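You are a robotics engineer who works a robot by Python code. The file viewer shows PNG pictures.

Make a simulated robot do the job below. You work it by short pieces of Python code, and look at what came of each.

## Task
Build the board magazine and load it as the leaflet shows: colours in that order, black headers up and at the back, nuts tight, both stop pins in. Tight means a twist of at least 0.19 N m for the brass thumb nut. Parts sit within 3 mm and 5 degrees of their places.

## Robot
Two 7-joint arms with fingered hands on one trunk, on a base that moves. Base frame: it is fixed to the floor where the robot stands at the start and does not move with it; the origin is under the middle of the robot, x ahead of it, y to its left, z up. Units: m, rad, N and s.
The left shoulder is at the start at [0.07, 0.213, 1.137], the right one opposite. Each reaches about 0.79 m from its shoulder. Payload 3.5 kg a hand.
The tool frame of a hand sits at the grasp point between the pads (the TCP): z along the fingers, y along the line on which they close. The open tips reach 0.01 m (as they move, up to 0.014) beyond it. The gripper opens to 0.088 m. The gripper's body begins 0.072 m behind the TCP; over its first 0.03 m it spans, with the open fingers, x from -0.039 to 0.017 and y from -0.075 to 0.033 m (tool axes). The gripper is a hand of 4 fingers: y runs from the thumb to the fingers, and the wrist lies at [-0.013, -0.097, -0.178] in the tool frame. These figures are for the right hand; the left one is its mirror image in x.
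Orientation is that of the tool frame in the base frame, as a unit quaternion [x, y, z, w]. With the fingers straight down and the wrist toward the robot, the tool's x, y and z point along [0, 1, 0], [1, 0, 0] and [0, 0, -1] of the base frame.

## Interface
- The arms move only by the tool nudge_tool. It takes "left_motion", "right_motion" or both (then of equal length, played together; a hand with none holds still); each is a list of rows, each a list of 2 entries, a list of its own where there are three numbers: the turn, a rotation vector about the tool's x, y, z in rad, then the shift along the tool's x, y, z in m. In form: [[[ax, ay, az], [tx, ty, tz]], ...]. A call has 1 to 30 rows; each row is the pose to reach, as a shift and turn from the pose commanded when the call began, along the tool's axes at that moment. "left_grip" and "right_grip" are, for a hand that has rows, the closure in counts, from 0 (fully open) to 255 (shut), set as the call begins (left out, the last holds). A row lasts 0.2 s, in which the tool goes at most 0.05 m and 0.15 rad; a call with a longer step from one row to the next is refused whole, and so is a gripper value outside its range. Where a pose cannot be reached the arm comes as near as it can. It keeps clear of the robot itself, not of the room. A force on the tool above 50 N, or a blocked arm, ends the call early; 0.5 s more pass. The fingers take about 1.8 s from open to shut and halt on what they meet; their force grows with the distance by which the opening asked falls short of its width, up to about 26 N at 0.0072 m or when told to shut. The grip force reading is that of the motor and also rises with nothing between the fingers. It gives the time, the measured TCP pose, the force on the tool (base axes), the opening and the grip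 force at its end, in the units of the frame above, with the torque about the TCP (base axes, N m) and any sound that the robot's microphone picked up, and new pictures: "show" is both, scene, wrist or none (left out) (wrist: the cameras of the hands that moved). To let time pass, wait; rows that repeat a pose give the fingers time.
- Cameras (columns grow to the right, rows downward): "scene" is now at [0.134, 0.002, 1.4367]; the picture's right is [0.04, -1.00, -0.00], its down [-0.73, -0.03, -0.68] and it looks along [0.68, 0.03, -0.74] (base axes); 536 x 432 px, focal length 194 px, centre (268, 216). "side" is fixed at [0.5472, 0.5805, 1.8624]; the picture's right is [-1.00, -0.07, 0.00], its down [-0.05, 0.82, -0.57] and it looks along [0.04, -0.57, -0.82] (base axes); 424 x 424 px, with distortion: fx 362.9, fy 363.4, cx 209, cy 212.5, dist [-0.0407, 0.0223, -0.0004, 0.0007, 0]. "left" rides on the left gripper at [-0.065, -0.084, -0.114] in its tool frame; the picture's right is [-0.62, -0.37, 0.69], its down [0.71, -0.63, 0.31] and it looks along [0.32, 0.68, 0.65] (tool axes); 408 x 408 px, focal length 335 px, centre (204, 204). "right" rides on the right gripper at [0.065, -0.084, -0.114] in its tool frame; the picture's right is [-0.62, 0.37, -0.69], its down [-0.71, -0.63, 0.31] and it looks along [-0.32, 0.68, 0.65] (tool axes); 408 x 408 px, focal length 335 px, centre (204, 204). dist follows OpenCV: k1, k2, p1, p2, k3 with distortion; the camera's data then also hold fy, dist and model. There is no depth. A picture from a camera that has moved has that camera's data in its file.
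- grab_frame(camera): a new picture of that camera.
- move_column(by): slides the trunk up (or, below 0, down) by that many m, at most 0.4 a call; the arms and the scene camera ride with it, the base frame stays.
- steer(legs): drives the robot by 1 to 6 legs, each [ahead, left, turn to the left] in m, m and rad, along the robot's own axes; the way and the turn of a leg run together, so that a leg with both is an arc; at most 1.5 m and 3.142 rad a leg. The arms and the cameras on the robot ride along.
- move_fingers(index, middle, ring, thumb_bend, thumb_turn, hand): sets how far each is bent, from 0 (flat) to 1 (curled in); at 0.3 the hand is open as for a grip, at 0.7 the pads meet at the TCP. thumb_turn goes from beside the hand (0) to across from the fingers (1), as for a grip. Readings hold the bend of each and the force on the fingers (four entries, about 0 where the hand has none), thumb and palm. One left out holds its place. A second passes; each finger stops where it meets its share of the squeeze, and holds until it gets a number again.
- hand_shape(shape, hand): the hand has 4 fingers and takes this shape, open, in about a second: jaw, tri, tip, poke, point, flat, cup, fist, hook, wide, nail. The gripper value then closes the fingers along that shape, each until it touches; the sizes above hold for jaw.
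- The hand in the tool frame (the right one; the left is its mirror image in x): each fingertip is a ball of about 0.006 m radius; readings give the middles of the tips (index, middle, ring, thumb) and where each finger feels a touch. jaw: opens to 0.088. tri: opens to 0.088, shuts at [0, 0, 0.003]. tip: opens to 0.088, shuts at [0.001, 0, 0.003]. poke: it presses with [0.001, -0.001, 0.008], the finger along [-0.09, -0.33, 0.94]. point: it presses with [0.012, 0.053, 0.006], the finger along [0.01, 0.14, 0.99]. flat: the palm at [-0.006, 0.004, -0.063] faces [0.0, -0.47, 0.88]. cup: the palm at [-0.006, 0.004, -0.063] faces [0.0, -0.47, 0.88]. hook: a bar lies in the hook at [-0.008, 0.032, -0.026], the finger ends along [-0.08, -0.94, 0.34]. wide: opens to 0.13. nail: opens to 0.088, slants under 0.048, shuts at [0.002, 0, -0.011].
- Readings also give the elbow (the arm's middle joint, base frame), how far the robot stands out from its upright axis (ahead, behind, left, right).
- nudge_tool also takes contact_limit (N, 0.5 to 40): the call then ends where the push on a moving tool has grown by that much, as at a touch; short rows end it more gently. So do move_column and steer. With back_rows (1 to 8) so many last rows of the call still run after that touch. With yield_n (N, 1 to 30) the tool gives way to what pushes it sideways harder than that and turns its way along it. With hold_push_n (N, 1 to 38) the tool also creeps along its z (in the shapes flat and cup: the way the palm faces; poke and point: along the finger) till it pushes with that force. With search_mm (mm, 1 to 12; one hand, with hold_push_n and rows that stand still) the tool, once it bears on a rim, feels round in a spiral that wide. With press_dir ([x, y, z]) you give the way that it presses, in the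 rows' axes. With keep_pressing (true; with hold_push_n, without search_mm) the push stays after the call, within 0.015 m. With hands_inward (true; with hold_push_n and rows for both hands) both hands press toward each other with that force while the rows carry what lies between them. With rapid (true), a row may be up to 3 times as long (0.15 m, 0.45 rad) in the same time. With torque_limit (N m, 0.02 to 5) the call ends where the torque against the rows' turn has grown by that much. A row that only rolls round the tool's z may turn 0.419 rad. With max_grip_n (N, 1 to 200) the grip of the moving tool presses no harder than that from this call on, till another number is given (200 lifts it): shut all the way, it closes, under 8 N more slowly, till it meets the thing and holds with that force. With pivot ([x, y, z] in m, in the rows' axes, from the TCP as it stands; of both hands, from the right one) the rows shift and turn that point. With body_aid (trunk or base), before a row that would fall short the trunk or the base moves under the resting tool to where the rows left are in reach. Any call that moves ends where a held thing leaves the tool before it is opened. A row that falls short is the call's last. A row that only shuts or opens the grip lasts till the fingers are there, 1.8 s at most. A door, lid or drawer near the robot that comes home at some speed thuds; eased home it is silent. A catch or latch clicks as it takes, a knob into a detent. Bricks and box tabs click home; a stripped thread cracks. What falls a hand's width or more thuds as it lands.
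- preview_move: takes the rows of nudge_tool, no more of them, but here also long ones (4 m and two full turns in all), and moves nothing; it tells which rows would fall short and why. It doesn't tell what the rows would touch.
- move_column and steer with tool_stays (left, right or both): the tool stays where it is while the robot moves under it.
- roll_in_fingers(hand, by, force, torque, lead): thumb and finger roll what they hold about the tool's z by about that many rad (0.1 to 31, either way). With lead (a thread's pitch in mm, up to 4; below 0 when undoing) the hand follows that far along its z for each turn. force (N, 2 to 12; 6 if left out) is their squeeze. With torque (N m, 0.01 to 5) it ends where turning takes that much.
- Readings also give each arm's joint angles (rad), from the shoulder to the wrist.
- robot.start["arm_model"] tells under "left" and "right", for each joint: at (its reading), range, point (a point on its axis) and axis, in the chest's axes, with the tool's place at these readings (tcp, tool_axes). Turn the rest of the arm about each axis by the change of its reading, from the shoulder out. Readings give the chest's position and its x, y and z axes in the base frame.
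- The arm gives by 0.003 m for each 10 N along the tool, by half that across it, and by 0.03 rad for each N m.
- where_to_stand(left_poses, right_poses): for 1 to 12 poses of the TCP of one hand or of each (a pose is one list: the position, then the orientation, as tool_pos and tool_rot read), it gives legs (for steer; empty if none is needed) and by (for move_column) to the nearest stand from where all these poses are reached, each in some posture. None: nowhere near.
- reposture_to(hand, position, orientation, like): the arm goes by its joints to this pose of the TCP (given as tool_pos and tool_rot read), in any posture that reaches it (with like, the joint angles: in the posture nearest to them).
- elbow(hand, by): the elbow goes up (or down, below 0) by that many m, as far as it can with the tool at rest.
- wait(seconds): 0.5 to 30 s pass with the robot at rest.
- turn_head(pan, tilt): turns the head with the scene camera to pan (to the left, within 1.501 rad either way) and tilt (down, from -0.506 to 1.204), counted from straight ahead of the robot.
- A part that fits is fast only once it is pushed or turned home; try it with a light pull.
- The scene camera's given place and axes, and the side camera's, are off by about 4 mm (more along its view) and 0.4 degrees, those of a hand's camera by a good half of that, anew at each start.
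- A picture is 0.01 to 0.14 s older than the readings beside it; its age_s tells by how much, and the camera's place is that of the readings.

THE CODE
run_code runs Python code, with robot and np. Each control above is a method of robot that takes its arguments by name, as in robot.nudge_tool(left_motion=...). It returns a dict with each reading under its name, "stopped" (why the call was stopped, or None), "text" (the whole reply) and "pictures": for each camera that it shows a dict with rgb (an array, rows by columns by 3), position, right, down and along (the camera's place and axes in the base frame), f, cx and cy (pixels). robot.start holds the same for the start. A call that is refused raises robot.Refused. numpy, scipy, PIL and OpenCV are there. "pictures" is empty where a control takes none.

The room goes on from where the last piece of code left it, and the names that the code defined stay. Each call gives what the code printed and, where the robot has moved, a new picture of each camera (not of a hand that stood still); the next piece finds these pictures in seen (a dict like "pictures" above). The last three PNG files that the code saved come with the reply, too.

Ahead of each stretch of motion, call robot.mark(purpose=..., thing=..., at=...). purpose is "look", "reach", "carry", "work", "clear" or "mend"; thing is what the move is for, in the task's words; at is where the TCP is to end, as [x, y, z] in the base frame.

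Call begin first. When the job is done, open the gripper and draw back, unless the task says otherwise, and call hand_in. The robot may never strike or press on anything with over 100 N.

Request:
begin()

```text
The code runs in /workdir/runs/start0.
time: 0.0
left_tool_pos: [0.5589, 0.0574, 1.2081]
left_tool_rot: [0.707, 0.708, 0.001, -0.001]
left_wrist_force: [0.4, -0.2, -0.8]
left_wrist_torque: [0.02, -0.02, 0.05]
left_gripper_width: 0.0878
left_finger_force: 0.0
left_shape: jaw
left_bend: [0.3, 0.3, 0.3, 0.3, 0.97]
left_finger forces: [0.0, 0.1, 0.1, 0.0, 0.0, 0.0]
left_fingertips: [[-0.0052, 0.0495, 0.002], [0.0092, 0.0493, 0.0029], [0.0232, 0.0498, 0.0006], [0.0001, -0.0501, 0.0013]]
left_joint angles: [2.635, 0.059, 0.88, 1.271, 1.044, -0.585, -0.349]
left_elbow: [0.2312, 0.2086, 1.3882]
right_tool_pos: [0.3935, -0.4044, 1.1616]
right_tool_rot: [0.707, 0.707, -0.001, 0.0]
right_wrist_force: [-1.4, -0.3, -0.2]
right_wrist_torque: [0.02, -0.03, 0.0]
right_gripper_width: 0.0877
right_finger_force: 0.0
right_shape: jaw
right_bend: [0.3, 0.3, 0.3, 0.3, 0.97]
right_finger forces: [0.0, 0.1, 0.0, 0.1, 0.0, 0.0]
right_fingertips: [[0.0043, 0.0493, 0.0013], [-0.0092, 0.0498, 0.0031], [-0.0227, 0.05, -0.0004], [-0.0002, -0.0504, 0.0006]]
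right_joint angles: [2.822, -0.152, -1.26, 1.948, -1.148, -0.476, -0.234]
right_elbow: [0.1693, -0.1943, 1.4132]
trunk travel left (down, up): [-0.7, 0.14]
robot x, y, heading: [0.0002, 0.0002, 0.0]
stands out: [0.623, 0.265, 0.281, 0.459]
chest position: [0.0018, -0.0009, 1.1368]
chest axes: [[1.0, 0.0, -0.0026], [0.0, 1.0, 0.0008], [0.0026, -0.0008, 1.0]]
head pan, tilt: [0.038, 0.824]
at 0 s; pictures: scene, right, left, side
```

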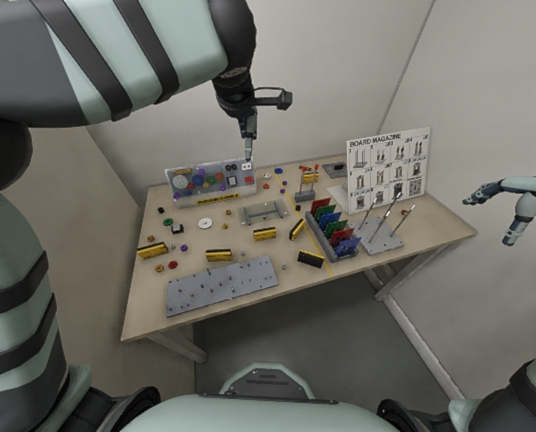

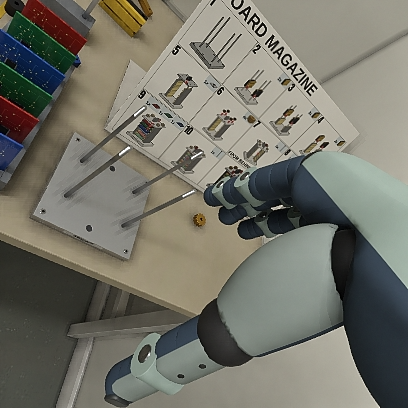

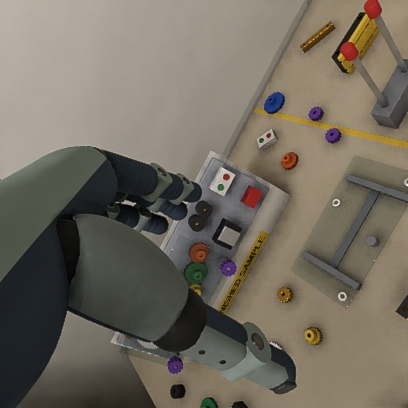

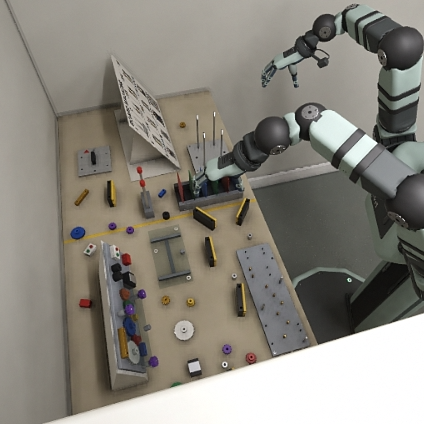

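```python
from PIL import Image
import cv2, json
print(robot.start.keys())
P=robot.start['pictures']
for k,v in P.items():
    print(k,{a:(b if a!='rgb' else b.shape) for a,b in v.items()})
def crop(img,box,s,name):
    im=Image.fromarray(img).crop(box); im=im.resize((int(im.width*s),int(im.height*s)),Image.LANCZOS); im.save(name)
crop(P['scene']['rgb'],(120,110,480,350),4,'a.png')
crop(P['right']['rgb'],(0,0,408,408),3,'b.png')
crop(P['side']['rgb'],(50,40,330,420),4,'c.png')
print(robot.start['arm_model'])
```

```text
dict_keys(['stopped', 'text', 'time', 'left_tool_pos', 'left_tool_rot', 'left_wrist_force', 'left_wrist_torque', 'left_gripper_width', 'left_finger_force', 'left_shape', 'left_bend', 'left_finger forces', 'left_fingertips', 'left_joint angles', 'left_elbow', 'right_tool_pos', 'right_tool_rot', 'right_wrist_force', 'right_wrist_torque', 'right_gripper_width', 'right_finger_force', 'right_shape', 'right_bend', 'right_finger forces', 'right_fingertips', 'right_joint angles', 'right_elbow', 'trunk travel left (down, up)', 'robot x, y, heading', 'stands out', 'chest position', 'chest axes', 'head pan, tilt', 'pictures', 'arm_model'])
scene {'position': array([0.134 , 0.002 , 1.4367]), 'right': array([ 3.920e-02, -9.992e-01, -9.000e-04]), 'down': array([-0.735 , -0.0282, -0.6775]), 'along': array([ 0.677 ,  0.0272, -0.7355]), 'f': 194.0, 'cx': 268.0, 'cy': 216.0, 'age_s': 0.027, 'rgb': (432, 536, 3)}
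right {'position': array([ 0.309 , -0.3386,  1.2758]), 'right': array([ 0.3695, -0.6197,  0.6925]), 'down': array([-0.6302, -0.7148, -0.3034]), 'along': array([ 0.6829, -0.3242, -0.6546]), 'f': 335.0, 'cx': 204.0, 'cy': 204.0, 'age_s': 0.033, 'rgb': (408, 408, 3)}
left {'position': array([ 0.476 , -0.0081,  1.3231]), 'right': array([-0.3694, -0.6191, -0.6929]), 'down': array([-0.6296,  0.7152, -0.3034]), 'along': array([ 0.6834,  0.3242, -0.654 ]), 'f': 335.0, 'cx': 204.0, 'cy': 204.0, 'age_s': 0.024, 'rgb': (408, 408, 3)}
side {'position': array([0.5472, 0.5805, 1.8624]), 'right': array([-0.9979, -0.0655,  0.    ]), 'down': array([-0.0538,  0.8194, -0.5707]), 'along': array([ 0.0374, -0.5694, -0.8212]), 'f': 362.9, 'cx': 209.0, 'cy': 212.5, 'fy': 363.4, 'dist': array([-0.0407,  0.0223, -0.0004,  0.0007,  0.    ]), 'model': 'radial', 'age_s': 0.021, 'rgb': (424, 424, 3)}
{'left': {'at': [2.63475, 0.05969, 0.87982, 1.2706, 1.04318, -0.58556, -0.34837], 'range': [[-1.15192, 2.96706], [-0.40143, 2.56563], [-2.56563, 2.56563], [0.03491, 2.51327], [-1.46608, 1.46608], [-2.00713, 2.00713], [-3.00197, 3.00197]], 'point': [[0.0671, 0.1463, 0.0002], [0.0671, 0.2138, 0.0002], [0.1098, 0.2191, 0.0775], [0.2262, 0.2093, 0.2503], [0.389, 0.0587, 0.2775], [0.4553, 0.0723, 0.2522], [0.4886, 0.0722, 0.2084]], 'axis': [[0.0, -1.0, 0.0008], [-0.8755, 0.0004, 0.4832], [-0.4823, -0.0603, -0.8739], [0.6563, 0.6359, -0.4061], [0.2892, 0.2851, 0.9138], [0.2717, -0.9398, 0.2072], [-0.6052, 0.0006, 0.7961]], 'slides': [False, False, False, False, False, False, False], 'tcp': [0.553, 0.0595, 0.0748], 'tool_axes': [[0.0001, 1.0, -0.0007], [1.0, 0.0, 0.0042], [0.0042, -0.0007, -1.0]]}, 'right': {'at': [2.82185, -0.15219, -1.26013, 1.94849, -1.14773, -0.47682, -0.23422], 'range': [[-1.15192, 2.96706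], [-0.40143, 2.56563], [-2.56563, 2.56563], [0.03491, 2.51327], [-1.46608, 1.46608], [-2.00713, 2.00713], [-3.00197, 3.00197]], 'point': [[0.0671, -0.1445, 0.0005], [0.0671, -0.212, 0.0005], [0.0944, -0.1985, 0.0836], [0.1677, -0.1942, 0.2788], [0.2235, -0.4064, 0.2366], [0.2881, -0.4142, 0.205], [0.3214, -0.4142, 0.1612]], 'axis': [[0.0, -1.0, 0.0008], [0.9501, -0.0003, -0.3119], [0.3082, 0.1524, 0.939], [0.8902, 0.302, -0.3412], [-0.4103, 0.2053, -0.8885], [-0.1846, -0.9728, -0.1396], [0.6051, -0.0006, -0.7961]], 'slides': [False, False, False, False, False, False, False], 'tcp': [0.3857, -0.4017, 0.0275], 'tool_axes': [[-0.0001, 1.0, -0.0009], [1.0, 0.0001, 0.0042], [0.0042, -0.0009, -1.0]]}}
at 0 s; pictures: a.png, b.png, c.png
```

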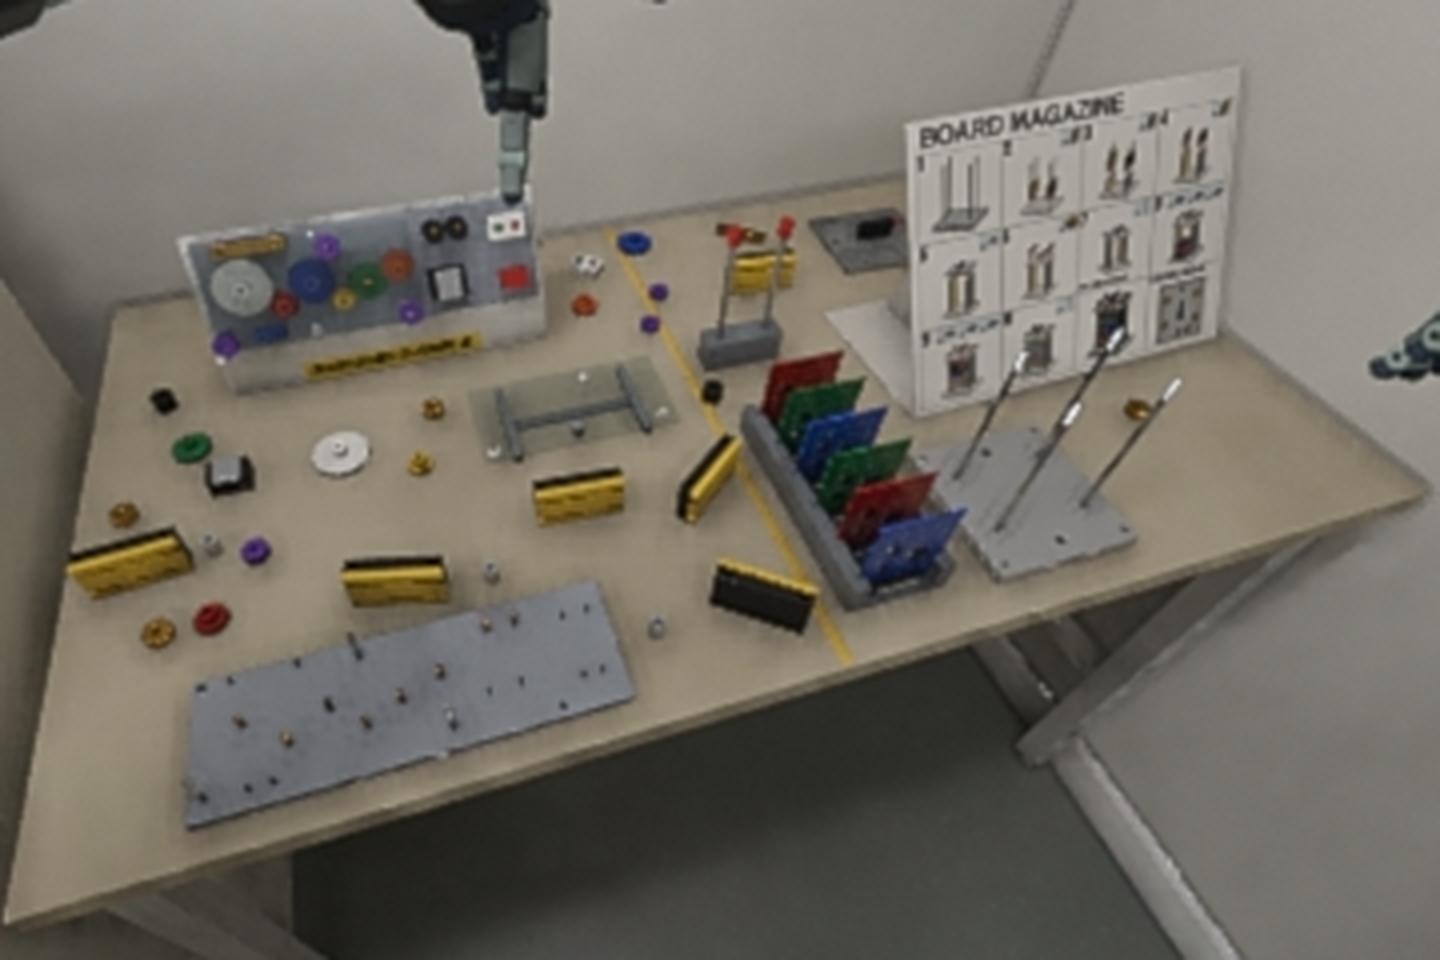

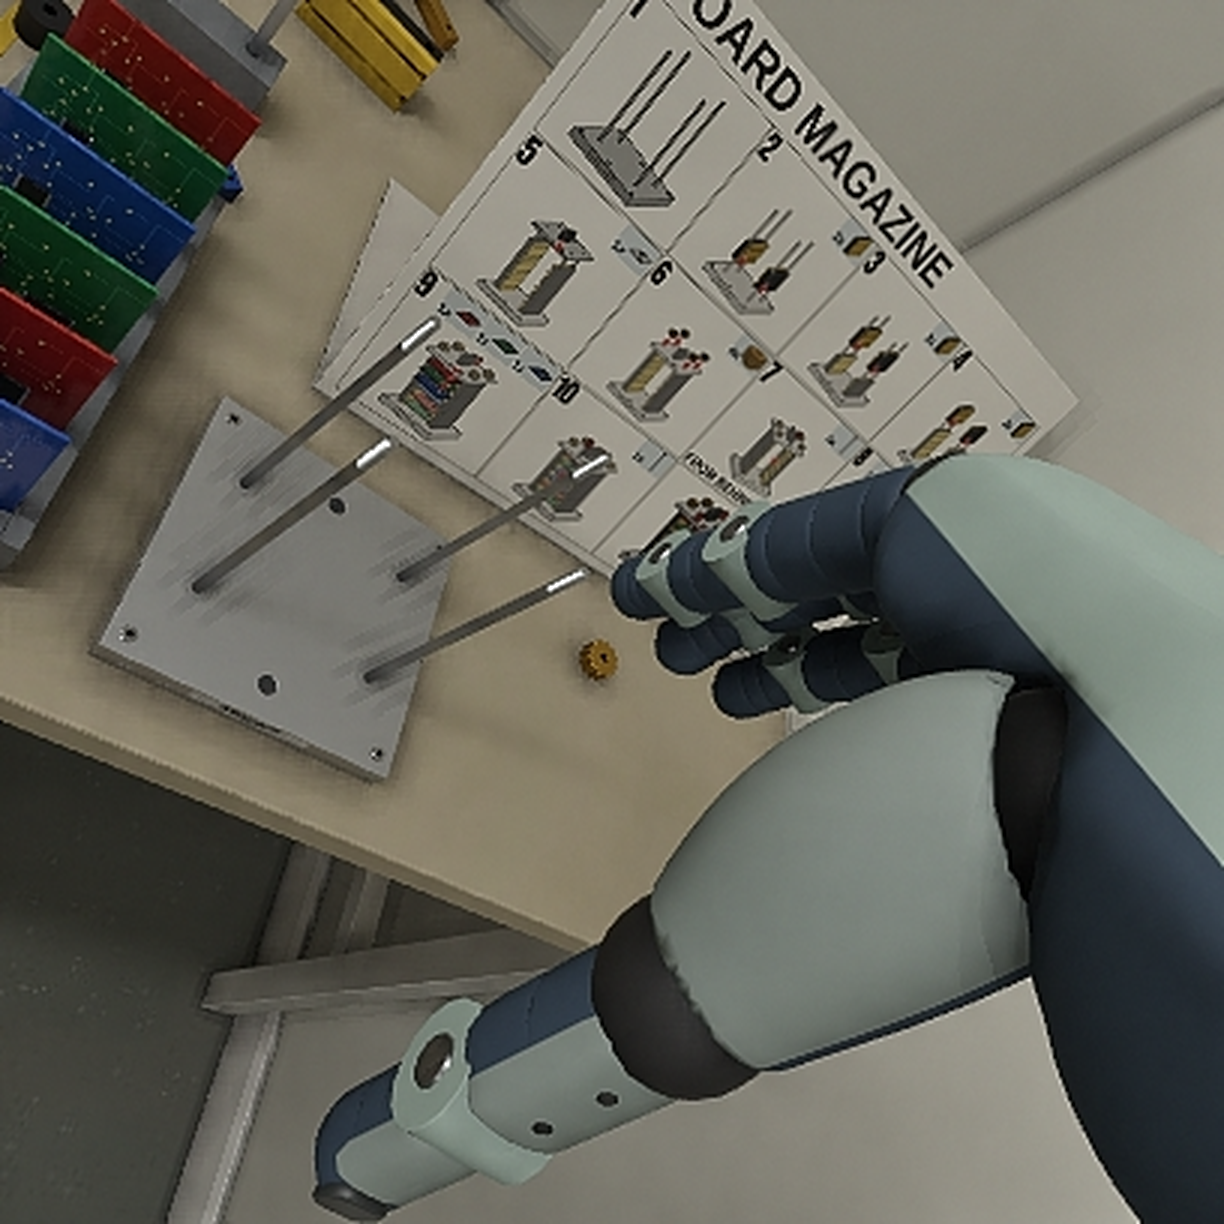

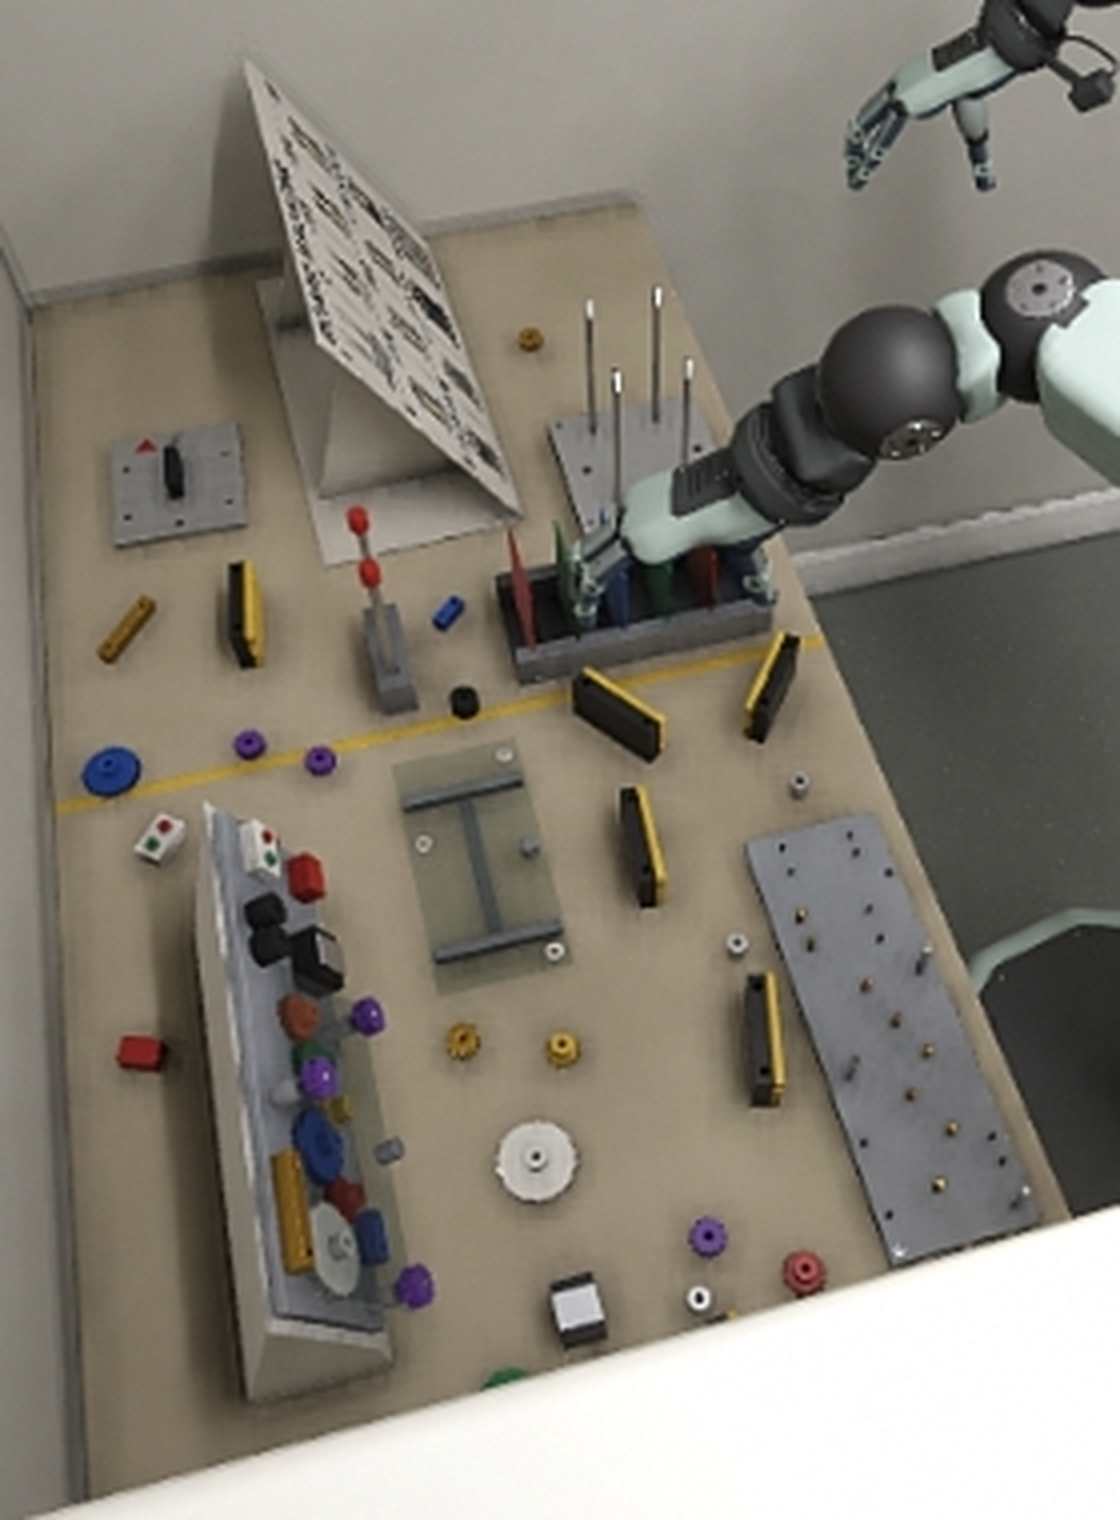

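```python
from scipy.spatial.transform import Rotation as R
from scipy.optimize import least_squares
np.set_printoptions(precision=4,suppress=True,linewidth=150)
def camR(c):
    M=np.array([c['right'],c['down'],c['along']]).T
    u,s,vt=np.linalg.svd(M); return u@vt
def ray(c,uv):
    u,v=uv
    if 'dist' in c:
        K=np.array([[c['f'],0,c['cx']],[0,c['fy'],c['cy']],[0,0,1]])
        p=cv2.undistortPoints(np.array([[[u,v]]],float),K,np.array(c['dist']))[0,0]
    else: p=[(u-c['cx'])/c['f'],(v-c['cy'])/c['f']]
    d=camR(c)@np.array([p[0],p[1],1]); return np.array(c['position']),d/np.linalg.norm(d)
def proj(c,X):
    X=np.asarray(X,float); q=(X-np.array(c['position']))@camR(c)
    x=q[...,0]/q[...,2]; y=q[...,1]/q[...,2]
    if 'dist' in c:
        k1,k2,p1,p2,k3=c['dist']; r2=x*x+y*y; g=1+k1*r2+k2*r2*r2+k3*r2**3
        x,y=x*g+2*p1*x*y+p2*(r2+2*x*x), y*g+p1*(r2+2*y*y)+2*p2*x*y
    return np.stack([c['f']*x+c['cx'],c.get('fy',c['f'])*y+c['cy']],-1)
def tri(obs):
    A=np.zeros((3,3));b=np.zeros(3)
    for c,uv in obs:
        o,d=ray(c,uv); M=np.eye(3)-np.outer(d,d); A+=M;b+=M@o
    X=np.linalg.solve(A,b)
    return X,[np.round(proj(c,X)-np.array(uv),1) for c,uv in obs]
def onz(c,uv,z):
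    o,d=ray(c,uv); return o+d*(z-o[2])/d[2]
S0,Rr0,L0,D0=P['scene'],P['right'],P['left'],P['side']
sc=lambda x,y:(120+x/4,110+y/4)
sd=lambda x,y:(50+x/4,40+y/4)
rr=lambda x,y:(x/3,y/3)
print('nut',tri([(S0,sc(1137,409)),(D0,sd(530,340)),(Rr0,rr(598,659))]))
print('whitegear',tri([(S0,sc(341,450)),(D0,sd(537,1158))]))
print('bluegear',tri([(S0,sc(634,242)),(D0,sd(111,768))]))
print('line front',tri([(S0,sc(849,662)),(D0,sd(820,640))]))
print('tab corner',tri([(S0,sc(1430,490)),(D0,sd(640,195))]))
for n,a,b,c in [('rodBL',(1023,355),(617,370),(436,322)),('rodFL',(1078,405),(689,358),(388,442)),('rodBR',(1121,331),(589,300),(606,456)),('rodFR',(1179,380),(658,287),(584,573))]:
    print(n,tri([(S0,sc(*a)),(D0,sd(*b)),(Rr0,rr(*c))]))
for n,a,c in [('bBL',(957,478),(245,486)),('bFL',(999,529),(196,589)),('bBR',(1040,455),(401,578)),('bFR',(1084,505),(368,680))]:
    print(n,tri([(S0,sc(*a)),(Rr0,rr(*c))]))
print('leaf BL',tri([(S0,sc(916,417)),(D0,sd(522,516)),(Rr0,rr(314,386))]))
print('leaf TL',tri([(S0,sc(906,124)),(D0,sd(318,342))]))
print('leaf TR',tri([(S0,sc(1241,67)),(D0,sd(245,60)),(Rr0,rr(1078,402))]))
print('leaf BR',tri([(S0,sc(1220,337)),(D0,sd(428,240))]))
print('pin1',tri([(S0,sc(736,237)),(D0,sd(370,573))]))
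print('pin2',tri([(S0,sc(787,228)),(D0,sd(358,520))]))
```

```text
nut (array([ 0.7334, -0.5648,  0.8331]), [array([1. , 0.1]), array([-0.1,  0.5]), array([-0.2, -1. ])])
whitegear (array([0.6367, 0.2763, 0.8414]), [array([ 0.1, -0.1]), array([0.1, 0.1])])
bluegear (array([ 1.0245, -0.0209,  0.8357]), [array([ 0.3, -0.3]), array([0.3, 0.7])])
line front (array([ 0.4342, -0.2002,  0.8284]), [array([ 0.2, -0.2]), array([0.1, 0.2])])
tab corner (array([ 0.6337, -0.803 ,  0.8368]), [array([ 1.6, -0.7]), array([-0. ,  1.2])])
rodBL (array([ 0.625 , -0.3403,  1.0039]), [array([ 1.6, -0.3]), array([-0.3,  0.9]), array([-1.2, -1.4])])
rodFL (array([ 0.5645, -0.3604,  1.0044]), [array([1.2, 0.5]), array([-0.3,  0.5]), array([ 0. , -2.2])])
rodBR (array([ 0.6562, -0.4305,  1.004 ]), [array([0.9, 0.2]), array([-0.2,  0.3]), array([-0.2, -1.2])])
rodFR (array([ 0.5963, -0.4515,  1.0043]), [array([1.2, 0.3]), array([-0.3,  0.3]), array([-0.4, -1.6])])
bBL (array([ 0.6323, -0.3427,  0.8294]), [array([0. , 0.3]), array([ 0.5, -0.5])])
bFL (array([ 0.5681, -0.3627,  0.8337]), [array([0.1, 0.4]), array([ 0.6, -0.8])])
bBR (array([ 0.6633, -0.4341,  0.8318]), [array([0.1, 0.4]), array([ 0.6, -0.7])])
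bFR (array([ 0.6021, -0.4559,  0.8299]), [array([0.1, 0.4]), array([ 0.6, -0.9])])
leaf BL (array([ 0.715 , -0.3256,  0.8293]), [array([0.9, 0.3]), array([-0.1,  0.6]), array([ 0.3, -1.5])])
leaf TL (array([ 0.8518, -0.2677,  1.0894]), [array([ 0.2, -0.2]), array([0. , 0.4])])
leaf TR (array([ 1.0007, -0.6596,  1.085 ]), [array([0.8, 0.1]), array([-0.2, -0.4]), array([-1.3, -1. ])])
leaf BR (array([ 0.8626, -0.7171,  0.832 ]), [array([ 0.9, -0.5]), array([0.1, 1. ])])
pin1 (array([ 0.7982, -0.1153,  0.996 ]), [array([ 0.2, -0.2]), array([0.1, 0.3])])
pin2 (array([ 0.817 , -0.1684,  0.9956]), [array([ 0.2, -0.2]), array([0.1, 0.3])])
at 0 s; pictures: none, as the robot has not moved
```

```python
from PIL import ImageDraw
def warp(c,O,ex,ey,w,h,res,interp=cv2.INTER_CUBIC):
    # plane picture: pixel (i,j) -> O+ex*i*res+ey*j*res
    i,j=np.meshgrid(np.arange(int(w/res)),np.arange(int(h/res)))
    X=np.array(O)+i[...,None]*res*np.array(ex)+j[...,None]*res*np.array(ey)
    uv=proj(c,X).astype(np.float32)
    q=((X-np.array(c['position']))@camR(c))[...,2]
    uv[q<0.01]=-100
    return cv2.remap(c['rgb'],uv[...,0],uv[...,1],interp)
def top(c,z,x0,x1,y0,y1,res,name=None,grid=0.05):
    im=Image.fromarray(warp(c,[x1,y1,z],[0,-1,0],[-1,0,0],y1-y0,x1-x0,res))
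    d=ImageDraw.Draw(im)
    if grid:
        for x in np.arange(np.ceil(x0/grid)*grid,x1,grid):
            for y in np.arange(np.ceil(y0/grid)*grid,y1,grid):
                u,v=(y1-y)/res,(x1-x)/res
                d.line([u-3,v,u+3,v],fill=(0,255,255));d.line([u,v-3,u,v+3],fill=(0,255,255))
            d.text((2,(x1-x)/res-5),'%.3f'%x,fill=(255,0,0))
        for y in np.arange(np.ceil(y0/grid)*grid,y1,grid): d.text(((y1-y)/res-12,2),'%.3f'%y,fill=(255,0,0))
    if name: im.save(name)
    return im
top(S0,0.828,0.1,1.3,-0.9,0.7,0.001,'a.png',0.1)
top(D0,0.828,0.1,1.3,-0.9,0.7,0.001,'b.png',0.1)
TL=np.array([0.8518,-0.2677,1.0894]);TR=np.array([1.0007,-0.6596,1.085]);BL=np.array([0.715,-0.3256,0.8293])
ex=(TR-TL)/np.linalg.norm(TR-TL);ey=(BL-TL)/np.linalg.norm(BL-TL)
print(np.linalg.norm(TR-TL),np.linalg.norm(BL-TL),ex,ey,ex@ey)
Image.fromarray(warp(Rr0,TL-0.01*ex-0.01*ey,ex,ey,0.44,0.32,0.0003)).save('c.png')
```

```text
0.41925669940980065 0.2995307329807744 [ 0.3552 -0.9347 -0.0105] [-0.4567 -0.1933 -0.8684] 0.027599320316107224
at 0 s; pictures: a.png, b.png, c.png
```

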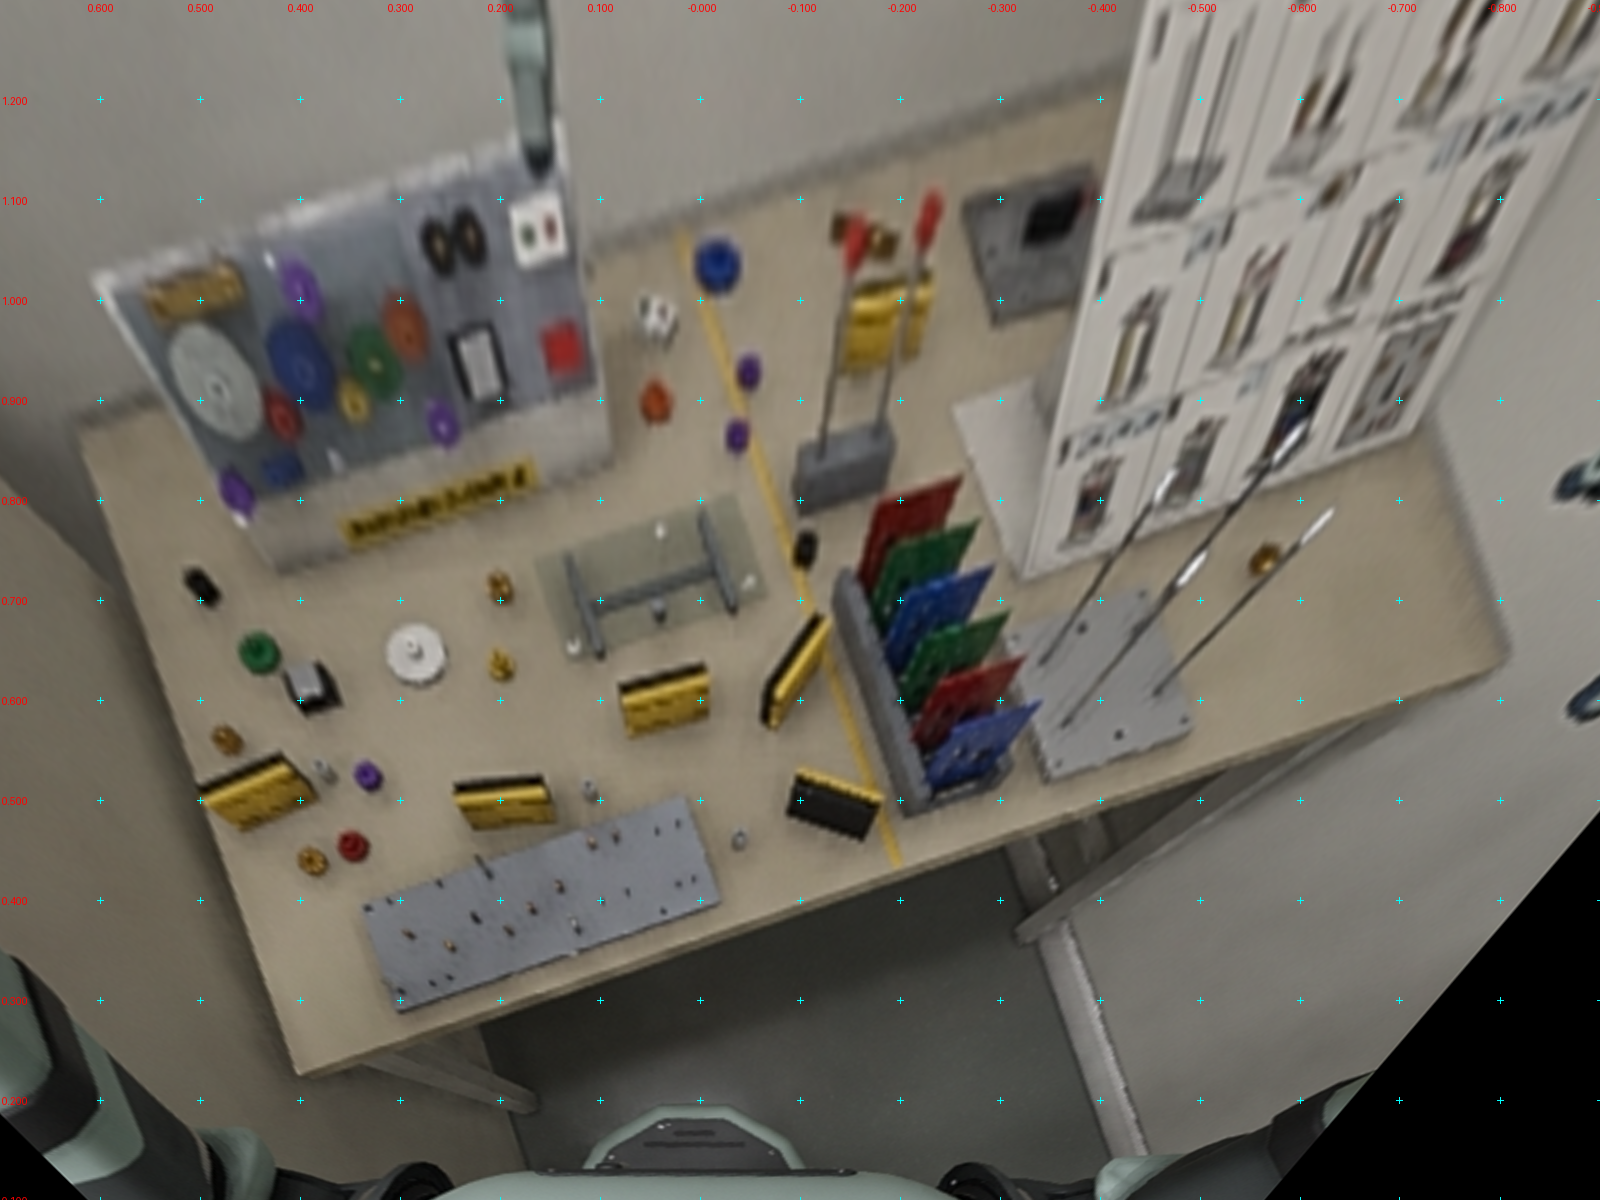

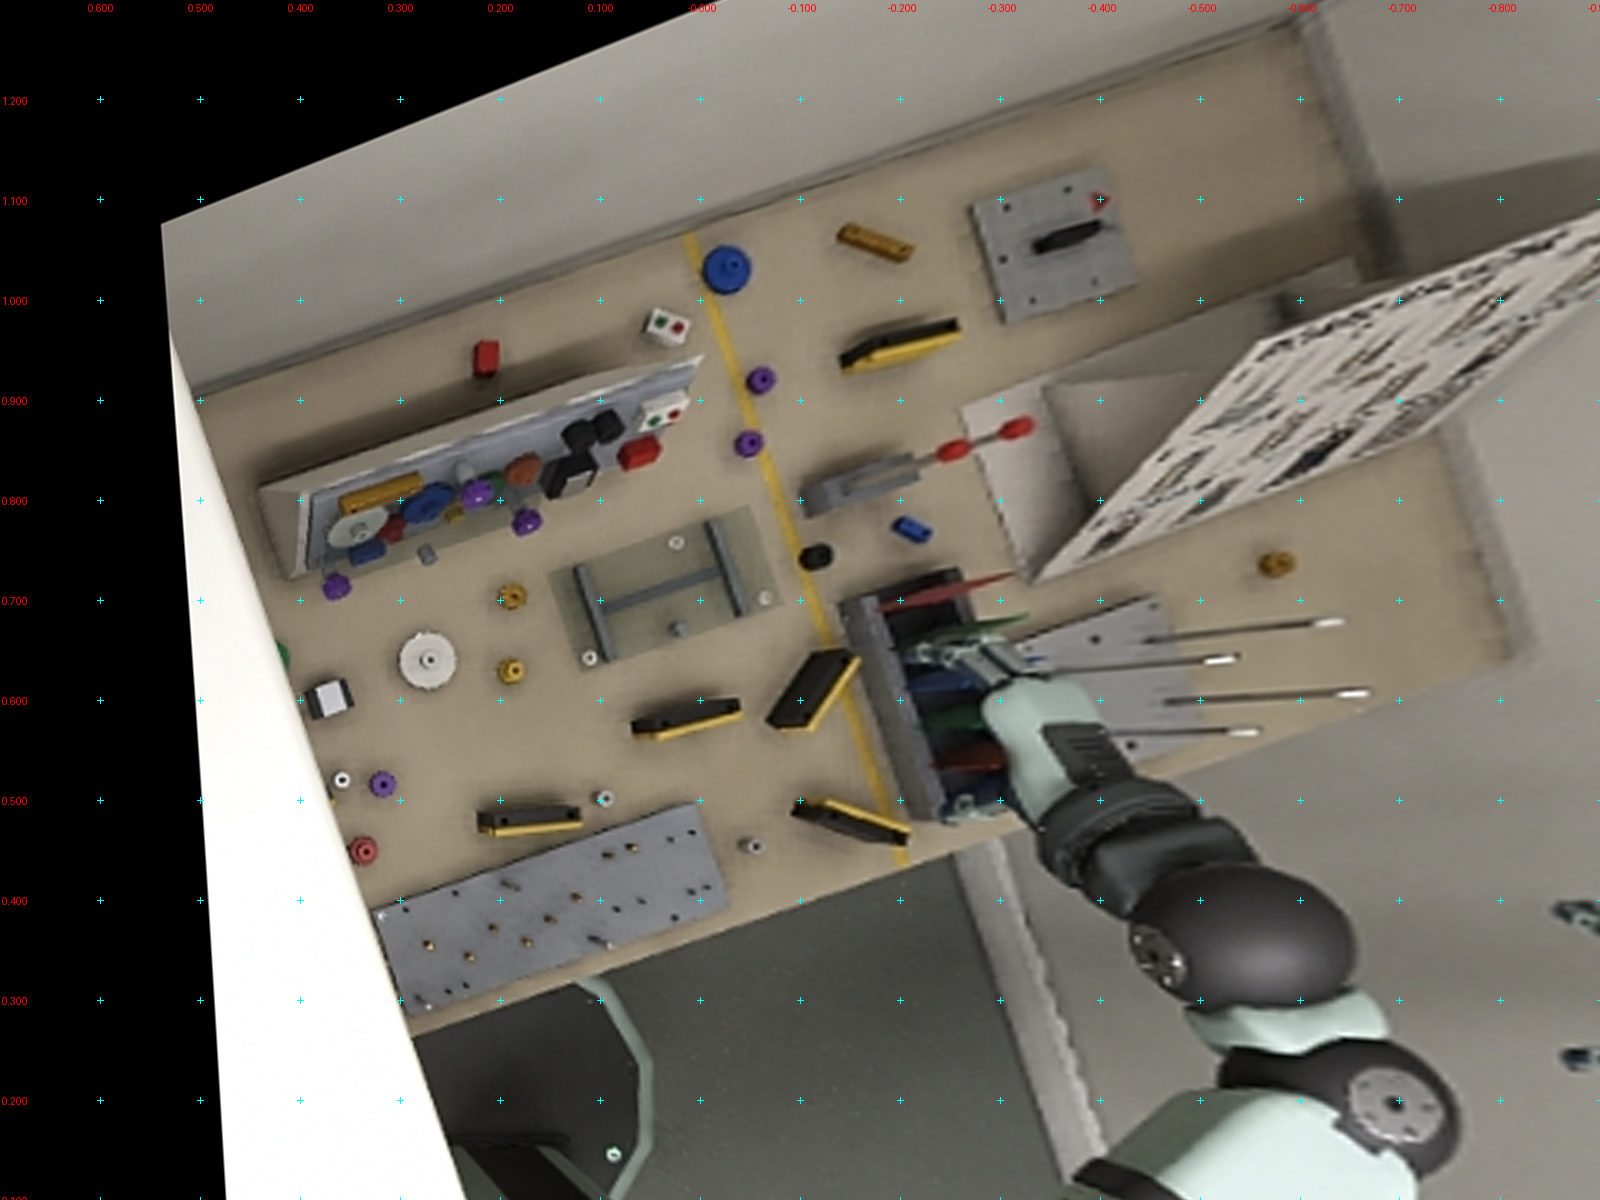

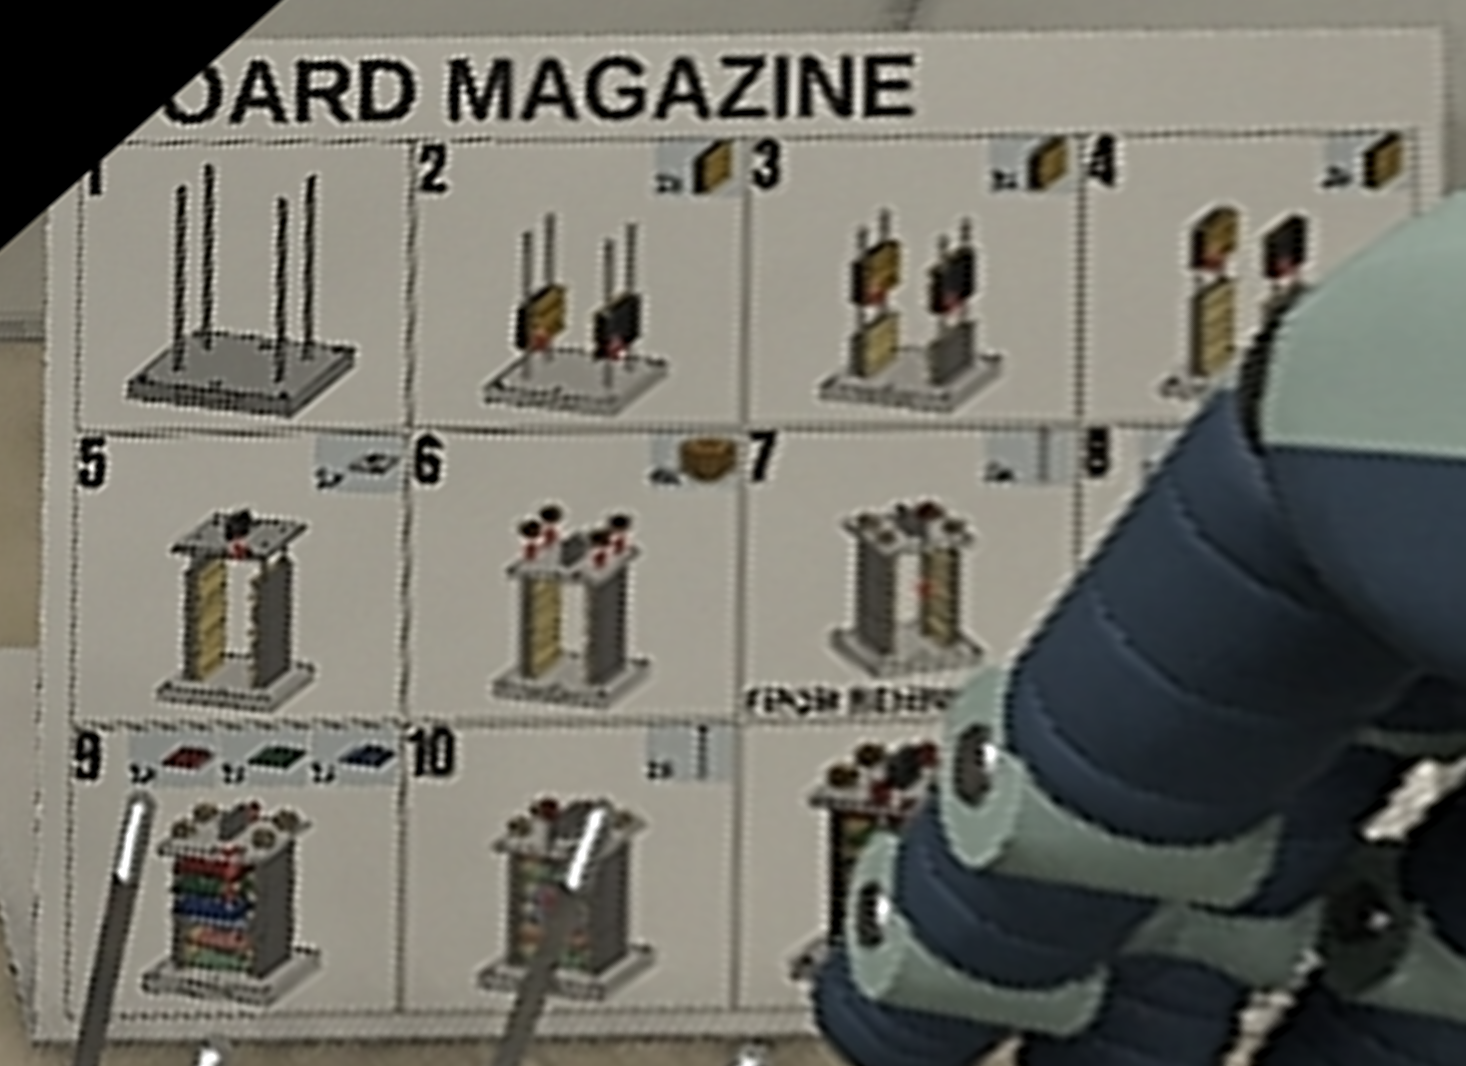

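```python
TH=np.radians(18.8)
Rt=R.from_rotvec([0,0,TH]).as_matrix()   # table axes: a back, b left, z up
def W(a,b,z): return Rt@np.array([a,b,z],float)
def T(X): return np.asarray(X,float)@Rt
AM=robot.start['arm_model']
def rotm(ax,t):
    x,y,z=ax;K=np.array([[0,-z,y],[z,0,-x],[-y,x,0]]);return np.eye(3)+np.sin(t)*K+(1-np.cos(t))*K@K
for h in AM:
    m=AM[h]; m['_ax']=np.array(m['axis'])/np.linalg.norm(m['axis'],axis=1)[:,None]; m['_pt']=np.array(m['point']); m['_at']=np.array(m['at']); m['_rg']=np.array(m['range'])
    M=np.array(m['tool_axes']).T; u,s,vt=np.linalg.svd(M); m['_R']=u@vt
def fk(h,q,jac=False):
    m=AM[h];Rr=np.eye(3);t=np.zeros(3);pts=[];axs=[]
    for i in range(7):
        pts.append(Rr@m['_pt'][i]+t);axs.append(Rr@m['_ax'][i])
        Ri=rotm(m['_ax'][i],q[i]-m['_at'][i]); t=Rr@(m['_pt'][i]-Ri@m['_pt'][i])+t; Rr=Rr@Ri
    p=Rr@np.array(m['tcp'])+t; Q=Rr@m['_R']
    if jac:
        J=np.array([np.r_[np.cross(a,p-o),a] for a,o in zip(axs,pts)]).T
        return p,Q,np.array(pts),J
    return p,Q,np.array(pts)
def ik1(h,p,Q,q0,it=80,ctr=0.15):
    m=AM[h];lo,hi=m['_rg'].T;q=np.clip(np.array(q0,float),lo+.02,hi-.02)
    for k in range(it):
        pp,QQ,pts,J=fk(h,q,True)
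        e=np.r_[p-pp,0.3*R.from_matrix(Q@QQ.T).as_rotvec()];J=J.copy();J[3:]*=0.3
        Ji=J.T@np.linalg.inv(J@J.T+1e-4*np.eye(6))
        g=(1/(q-lo+.05)**2-1/(hi-q+.05)**2); g=np.clip(g*ctr,-.1,.1) if k<it-15 else 0*g
        dq=Ji@e+(np.eye(7)-Ji@J)@g
        dq*=min(1,0.3/(np.abs(dq).max()+1e-9)); q=np.clip(q+dq,lo+.02,hi-.02)
    pp,QQ,pts=fk(h,q)
    return q,np.linalg.norm(p-pp)+0.3*np.linalg.norm(R.from_matrix(Q@QQ.T).as_rotvec()),np.minimum(q-lo,hi-q).min(),pts
rng=np.random.default_rng(0)
def ikT(h,pT,QT,stand,n=8,q0=None):
    # stand=(a,b,yaw rel. table,chest z)
    Rc=R.from_rotvec([0,0,stand[2]]).as_matrix();c=np.array([stand[0],stand[1],stand[3]])
    p=Rc.T@(np.array(pT)-c);Q=Rc.T@QT;out=[]
    lo,hi=AM[h]['_rg'].T
    seeds=[q0] if q0 is not None else [AM[h]['_at']]+[rng.uniform(lo,hi) for _ in range(n)]
    for s in seeds:
        q,e,mg,pts=ik1(h,p,Q,s)
        if e<0.002 and not any(np.abs(q-o[0]).max()<0.35 for o in out): out.append((q,mg,pts@Rc.T+c))
    return sorted(out,key=lambda o:-o[1])
def ori(z,y):
    z=np.array(z,float);z/=np.linalg.norm(z);y=np.array(y,float);y-=z*(y@z);y/=np.linalg.norm(y);return np.array([np.cross(y,z),y,z]).T
def tilt(h,yaw,pitch):
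    # approach heading yaw (deg, table frame), pitch below level; index finger uppermost
    y_,p_=np.radians([yaw,pitch]);f=np.array([np.cos(y_),np.sin(y_),0]);l=np.array([-f[1],f[0],0])
    return ori(f*np.cos(p_)+np.array([0,0,-np.sin(p_)]), l if h=='left' else -l)
def show(h,p,Q,stand,tag='',n=8):
    o=ikT(h,p,Q,stand,n)
    print(tag,h,'NONE' if not o else '')
    for q,mg,pts in o[:3]: print('    q',np.round(q,2),'mg %.2f'%mg,'elbow',np.round(pts[3],2),'wrist',np.round(pts[5],2))
for h in ['left','right']:
    print(fk(h,np.zeros(7))[2], fk(h,np.zeros(7))[0])
st=(-0.05,-0.40,0,1.2)
show('right',(0.43,-0.62,0.875),tilt('right',0,35),st,'R guide low')
show('right',(0.43,-0.62,1.06),tilt('right',0,35),st,'R guide high')
show('right',(0.43,-0.523,0.875),tilt('right',0,35),st,'L guide low')
show('left',(0.43,-0.523,0.875),tilt('left',0,35),st,'L guide low')
show('left',(0.43,-0.523,1.06),tilt('left',0,35),st,'L guide high')
show('left',(0.43,-0.62,0.875),tilt('left',0,35),st,'R guide low')
show('right',(0.556,-0.177,0.862),tilt('right',85,35),st,'G3')
show('left',(0.512,0.036,0.862),tilt('left',-105,35),st,'G4')
show('left',(0.545,-0.28,0.862),tilt('left',-48,35),st,'G2')
show('right',(0.405,-0.30,0.862),tilt('right',51,35),st,'G1')
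```

```text
[[ 0.0671  0.1463  0.0002]
 [ 0.0671  0.2138  0.0001]
 [ 0.0673  0.2137 -0.0884]
 [ 0.0389  0.2135 -0.295 ]
 [ 0.0685  0.2134 -0.5165]
 [ 0.0686  0.2133 -0.5887]
 [ 0.0687  0.2132 -0.6438]] [ 0.0395  0.2005 -0.7892]
[[ 0.0671 -0.1445  0.0005]
 [ 0.0671 -0.212   0.0006]
 [ 0.0673 -0.2121 -0.0879]
 [ 0.039  -0.2123 -0.2945]
 [ 0.0685 -0.2124 -0.516 ]
 [ 0.0688 -0.2126 -0.5883]
 [ 0.0689 -0.2126 -0.6433]] [ 0.0396 -0.2001 -0.7888]
R guide low right 
    q [ 1.09  0.73  1.23  2.02 -0.22  1.92  0.06] mg 0.09 elbow [ 0.22 -0.79  1.08] wrist [ 0.28 -0.52  0.97]
    q [ 1.7  -0.3   0.34  1.92  1.45  0.47  2.74] mg 0.02 elbow [ 0.3  -0.52  1.21] wrist [ 0.28 -0.52  0.97]
R guide high right 
    q [ 2.39 -0.16  0.59  2.32  1.34  0.23  2.51] mg 0.13 elbow [ 0.23 -0.55  1.4 ] wrist [ 0.28 -0.52  1.15]
L guide low right NONE
L guide low left NONE
L guide high left NONE
R guide low left NONE
G3 right 
    q [ 1.31 -0.29  0.8   0.68 -0.05  0.22  0.12] mg 0.11 elbow [ 0.28 -0.51  1.11] wrist [ 0.45 -0.32  0.95]
G4 left NONE
G2 left 
    q [ 1.33  0.66  1.02  1.69 -0.25  0.91 -0.22] mg 0.82 elbow [ 0.25 -0.02  1.13] wrist [ 0.37 -0.23  0.95]
    q [ 1.79  0.05  0.18  1.69 -0.    0.98  0.96] mg 0.45 elbow [ 0.31 -0.18  1.24] wrist [ 0.37 -0.23  0.95]
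G1 right 
    q [ 1.22  0.1   1.05  1.78 -0.06  1.52 -0.  ] mg 0.49 elbow [ 0.29 -0.62  1.08] wrist [ 0.23 -0.36  0.95]
at 0 s; pictures: none, as the robot has not moved
```

```python
import time
QN={'right':np.array([1.2,0.3,0.9,1.6,0,0.6,0]),'left':np.array([1.2,0.3,0.9,1.6,0,0.6,0])}
def mg(h,p,Q,st):
    o=ikT(h,p,Q,st,q0=QN[h])
    return o[0][1] if o else -1
t=time.time()
print('mirror check',ikT('left',(0.45,0.1,0.9),tilt('left',-60,40),(0,0,0,1.14))[0][0],ikT('right',(0.45,-0.1,0.9),tilt('right',60,40),(0,0,0,1.14))[0][0])
for yaw in [-0.33,0]:
  for a in [-0.2,-0.1]:
    for b in [-0.7,-0.55,-0.4,-0.25,-0.1]:
        st=(a,b,yaw,1.2)
        r=[mg(h,(0.43,bb,z),tilt(h,0,40),st) for h in ['right','left'] for bb in [-0.62,-0.523] for z in [0.875,1.06]]
        print(st,np.round(r,2))
print(time.time()-t)
```

```text
mirror check [ 1.5372  0.9806  1.0077  2.4021 -0.0664  1.1134 -0.366 ] [ 1.5373  0.9873  1.0035  2.4021 -0.0774  1.1065 -0.3765]
(-0.2, -0.7, -0.33, 1.2) [-1.   -1.   -1.   -1.    0.13 -1.    0.25 -1.  ]
(-0.2, -0.55, -0.33, 1.2) [-1.    0.03 -1.   -1.    0.15 -1.    0.1  -1.  ]
(-0.2, -0.4, -0.33, 1.2) [ 0.4   0.05  0.1  -1.   -1.   -1.    0.23 -1.  ]
(-0.2, -0.25, -0.33, 1.2) [ 0.67  0.42  0.53  0.22 -1.   -1.   -1.   -1.  ]
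(-0.2, -0.1, -0.33, 1.2) [ 0.57  0.73  0.69  0.51 -1.   -1.   -1.   -1.  ]
(-0.1, -0.7, -0.33, 1.2) [-1.   -1.   -1.   -1.   -1.   -1.    0.02 -1.  ]
(-0.1, -0.55, -0.33, 1.2) [ 0.22 -1.   -1.   -1.   -1.   -1.   -1.   -1.  ]
(-0.1, -0.4, -0.33, 1.2) [ 0.35  0.02  0.24 -1.   -1.   -1.   -1.   -1.  ]
(-0.1, -0.25, -0.33, 1.2) [ 0.65  0.15  0.44  0.02 -1.   -1.   -1.   -1.  ]
(-0.1, -0.1, -0.33, 1.2) [ 1.09  0.58  0.83  0.27 -1.   -1.   -1.   -1.  ]
(-0.2, -0.7, 0, 1.2) [-1.   -1.   -1.   -1.    0.32 -1.    0.37  0.06]
(-0.2, -0.55, 0, 1.2) [ 0.32 -1.    0.07  0.04 -1.   -1.    0.32 -1.  ]
(-0.2, -0.4, 0, 1.2) [ 0.43  0.02  0.33 -1.   -1.   -1.   -1.   -1.  ]
(-0.2, -0.25, 0, 1.2) [ 0.56  0.19  0.52  0.03 -1.   -1.   -1.   -1.  ]
(-0.2, -0.1, 0, 1.2) [ 1.06  0.63  0.77  0.36 -1.   -1.   -1.   -1.  ]
(-0.1, -0.7, 0, 1.2) [ 0.09 -1.   -1.   -1.   -1.   -1.    0.11 -1.  ]
(-0.1, -0.55, 0, 1.2) [-1.   -1.    0.02 -1.    0.07 -1.   -1.   -1.  ]
(-0.1, -0.4, 0, 1.2) [ 0.19 -1.    0.05 -1.   -1.   -1.   -1.   -1.  ]
(-0.1, -0.25, 0, 1.2) [ 0.56  0.03  0.31 -1.   -1.   -1.   -1.   -1.  ]
(-0.1, -0.1, 0, 1.2) [ 0.87  0.36  0.71  0.23 -1.   -1.   -1.   -1.  ]
16.54738473892212
at 0 s; pictures: none, as the robot has not moved
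```

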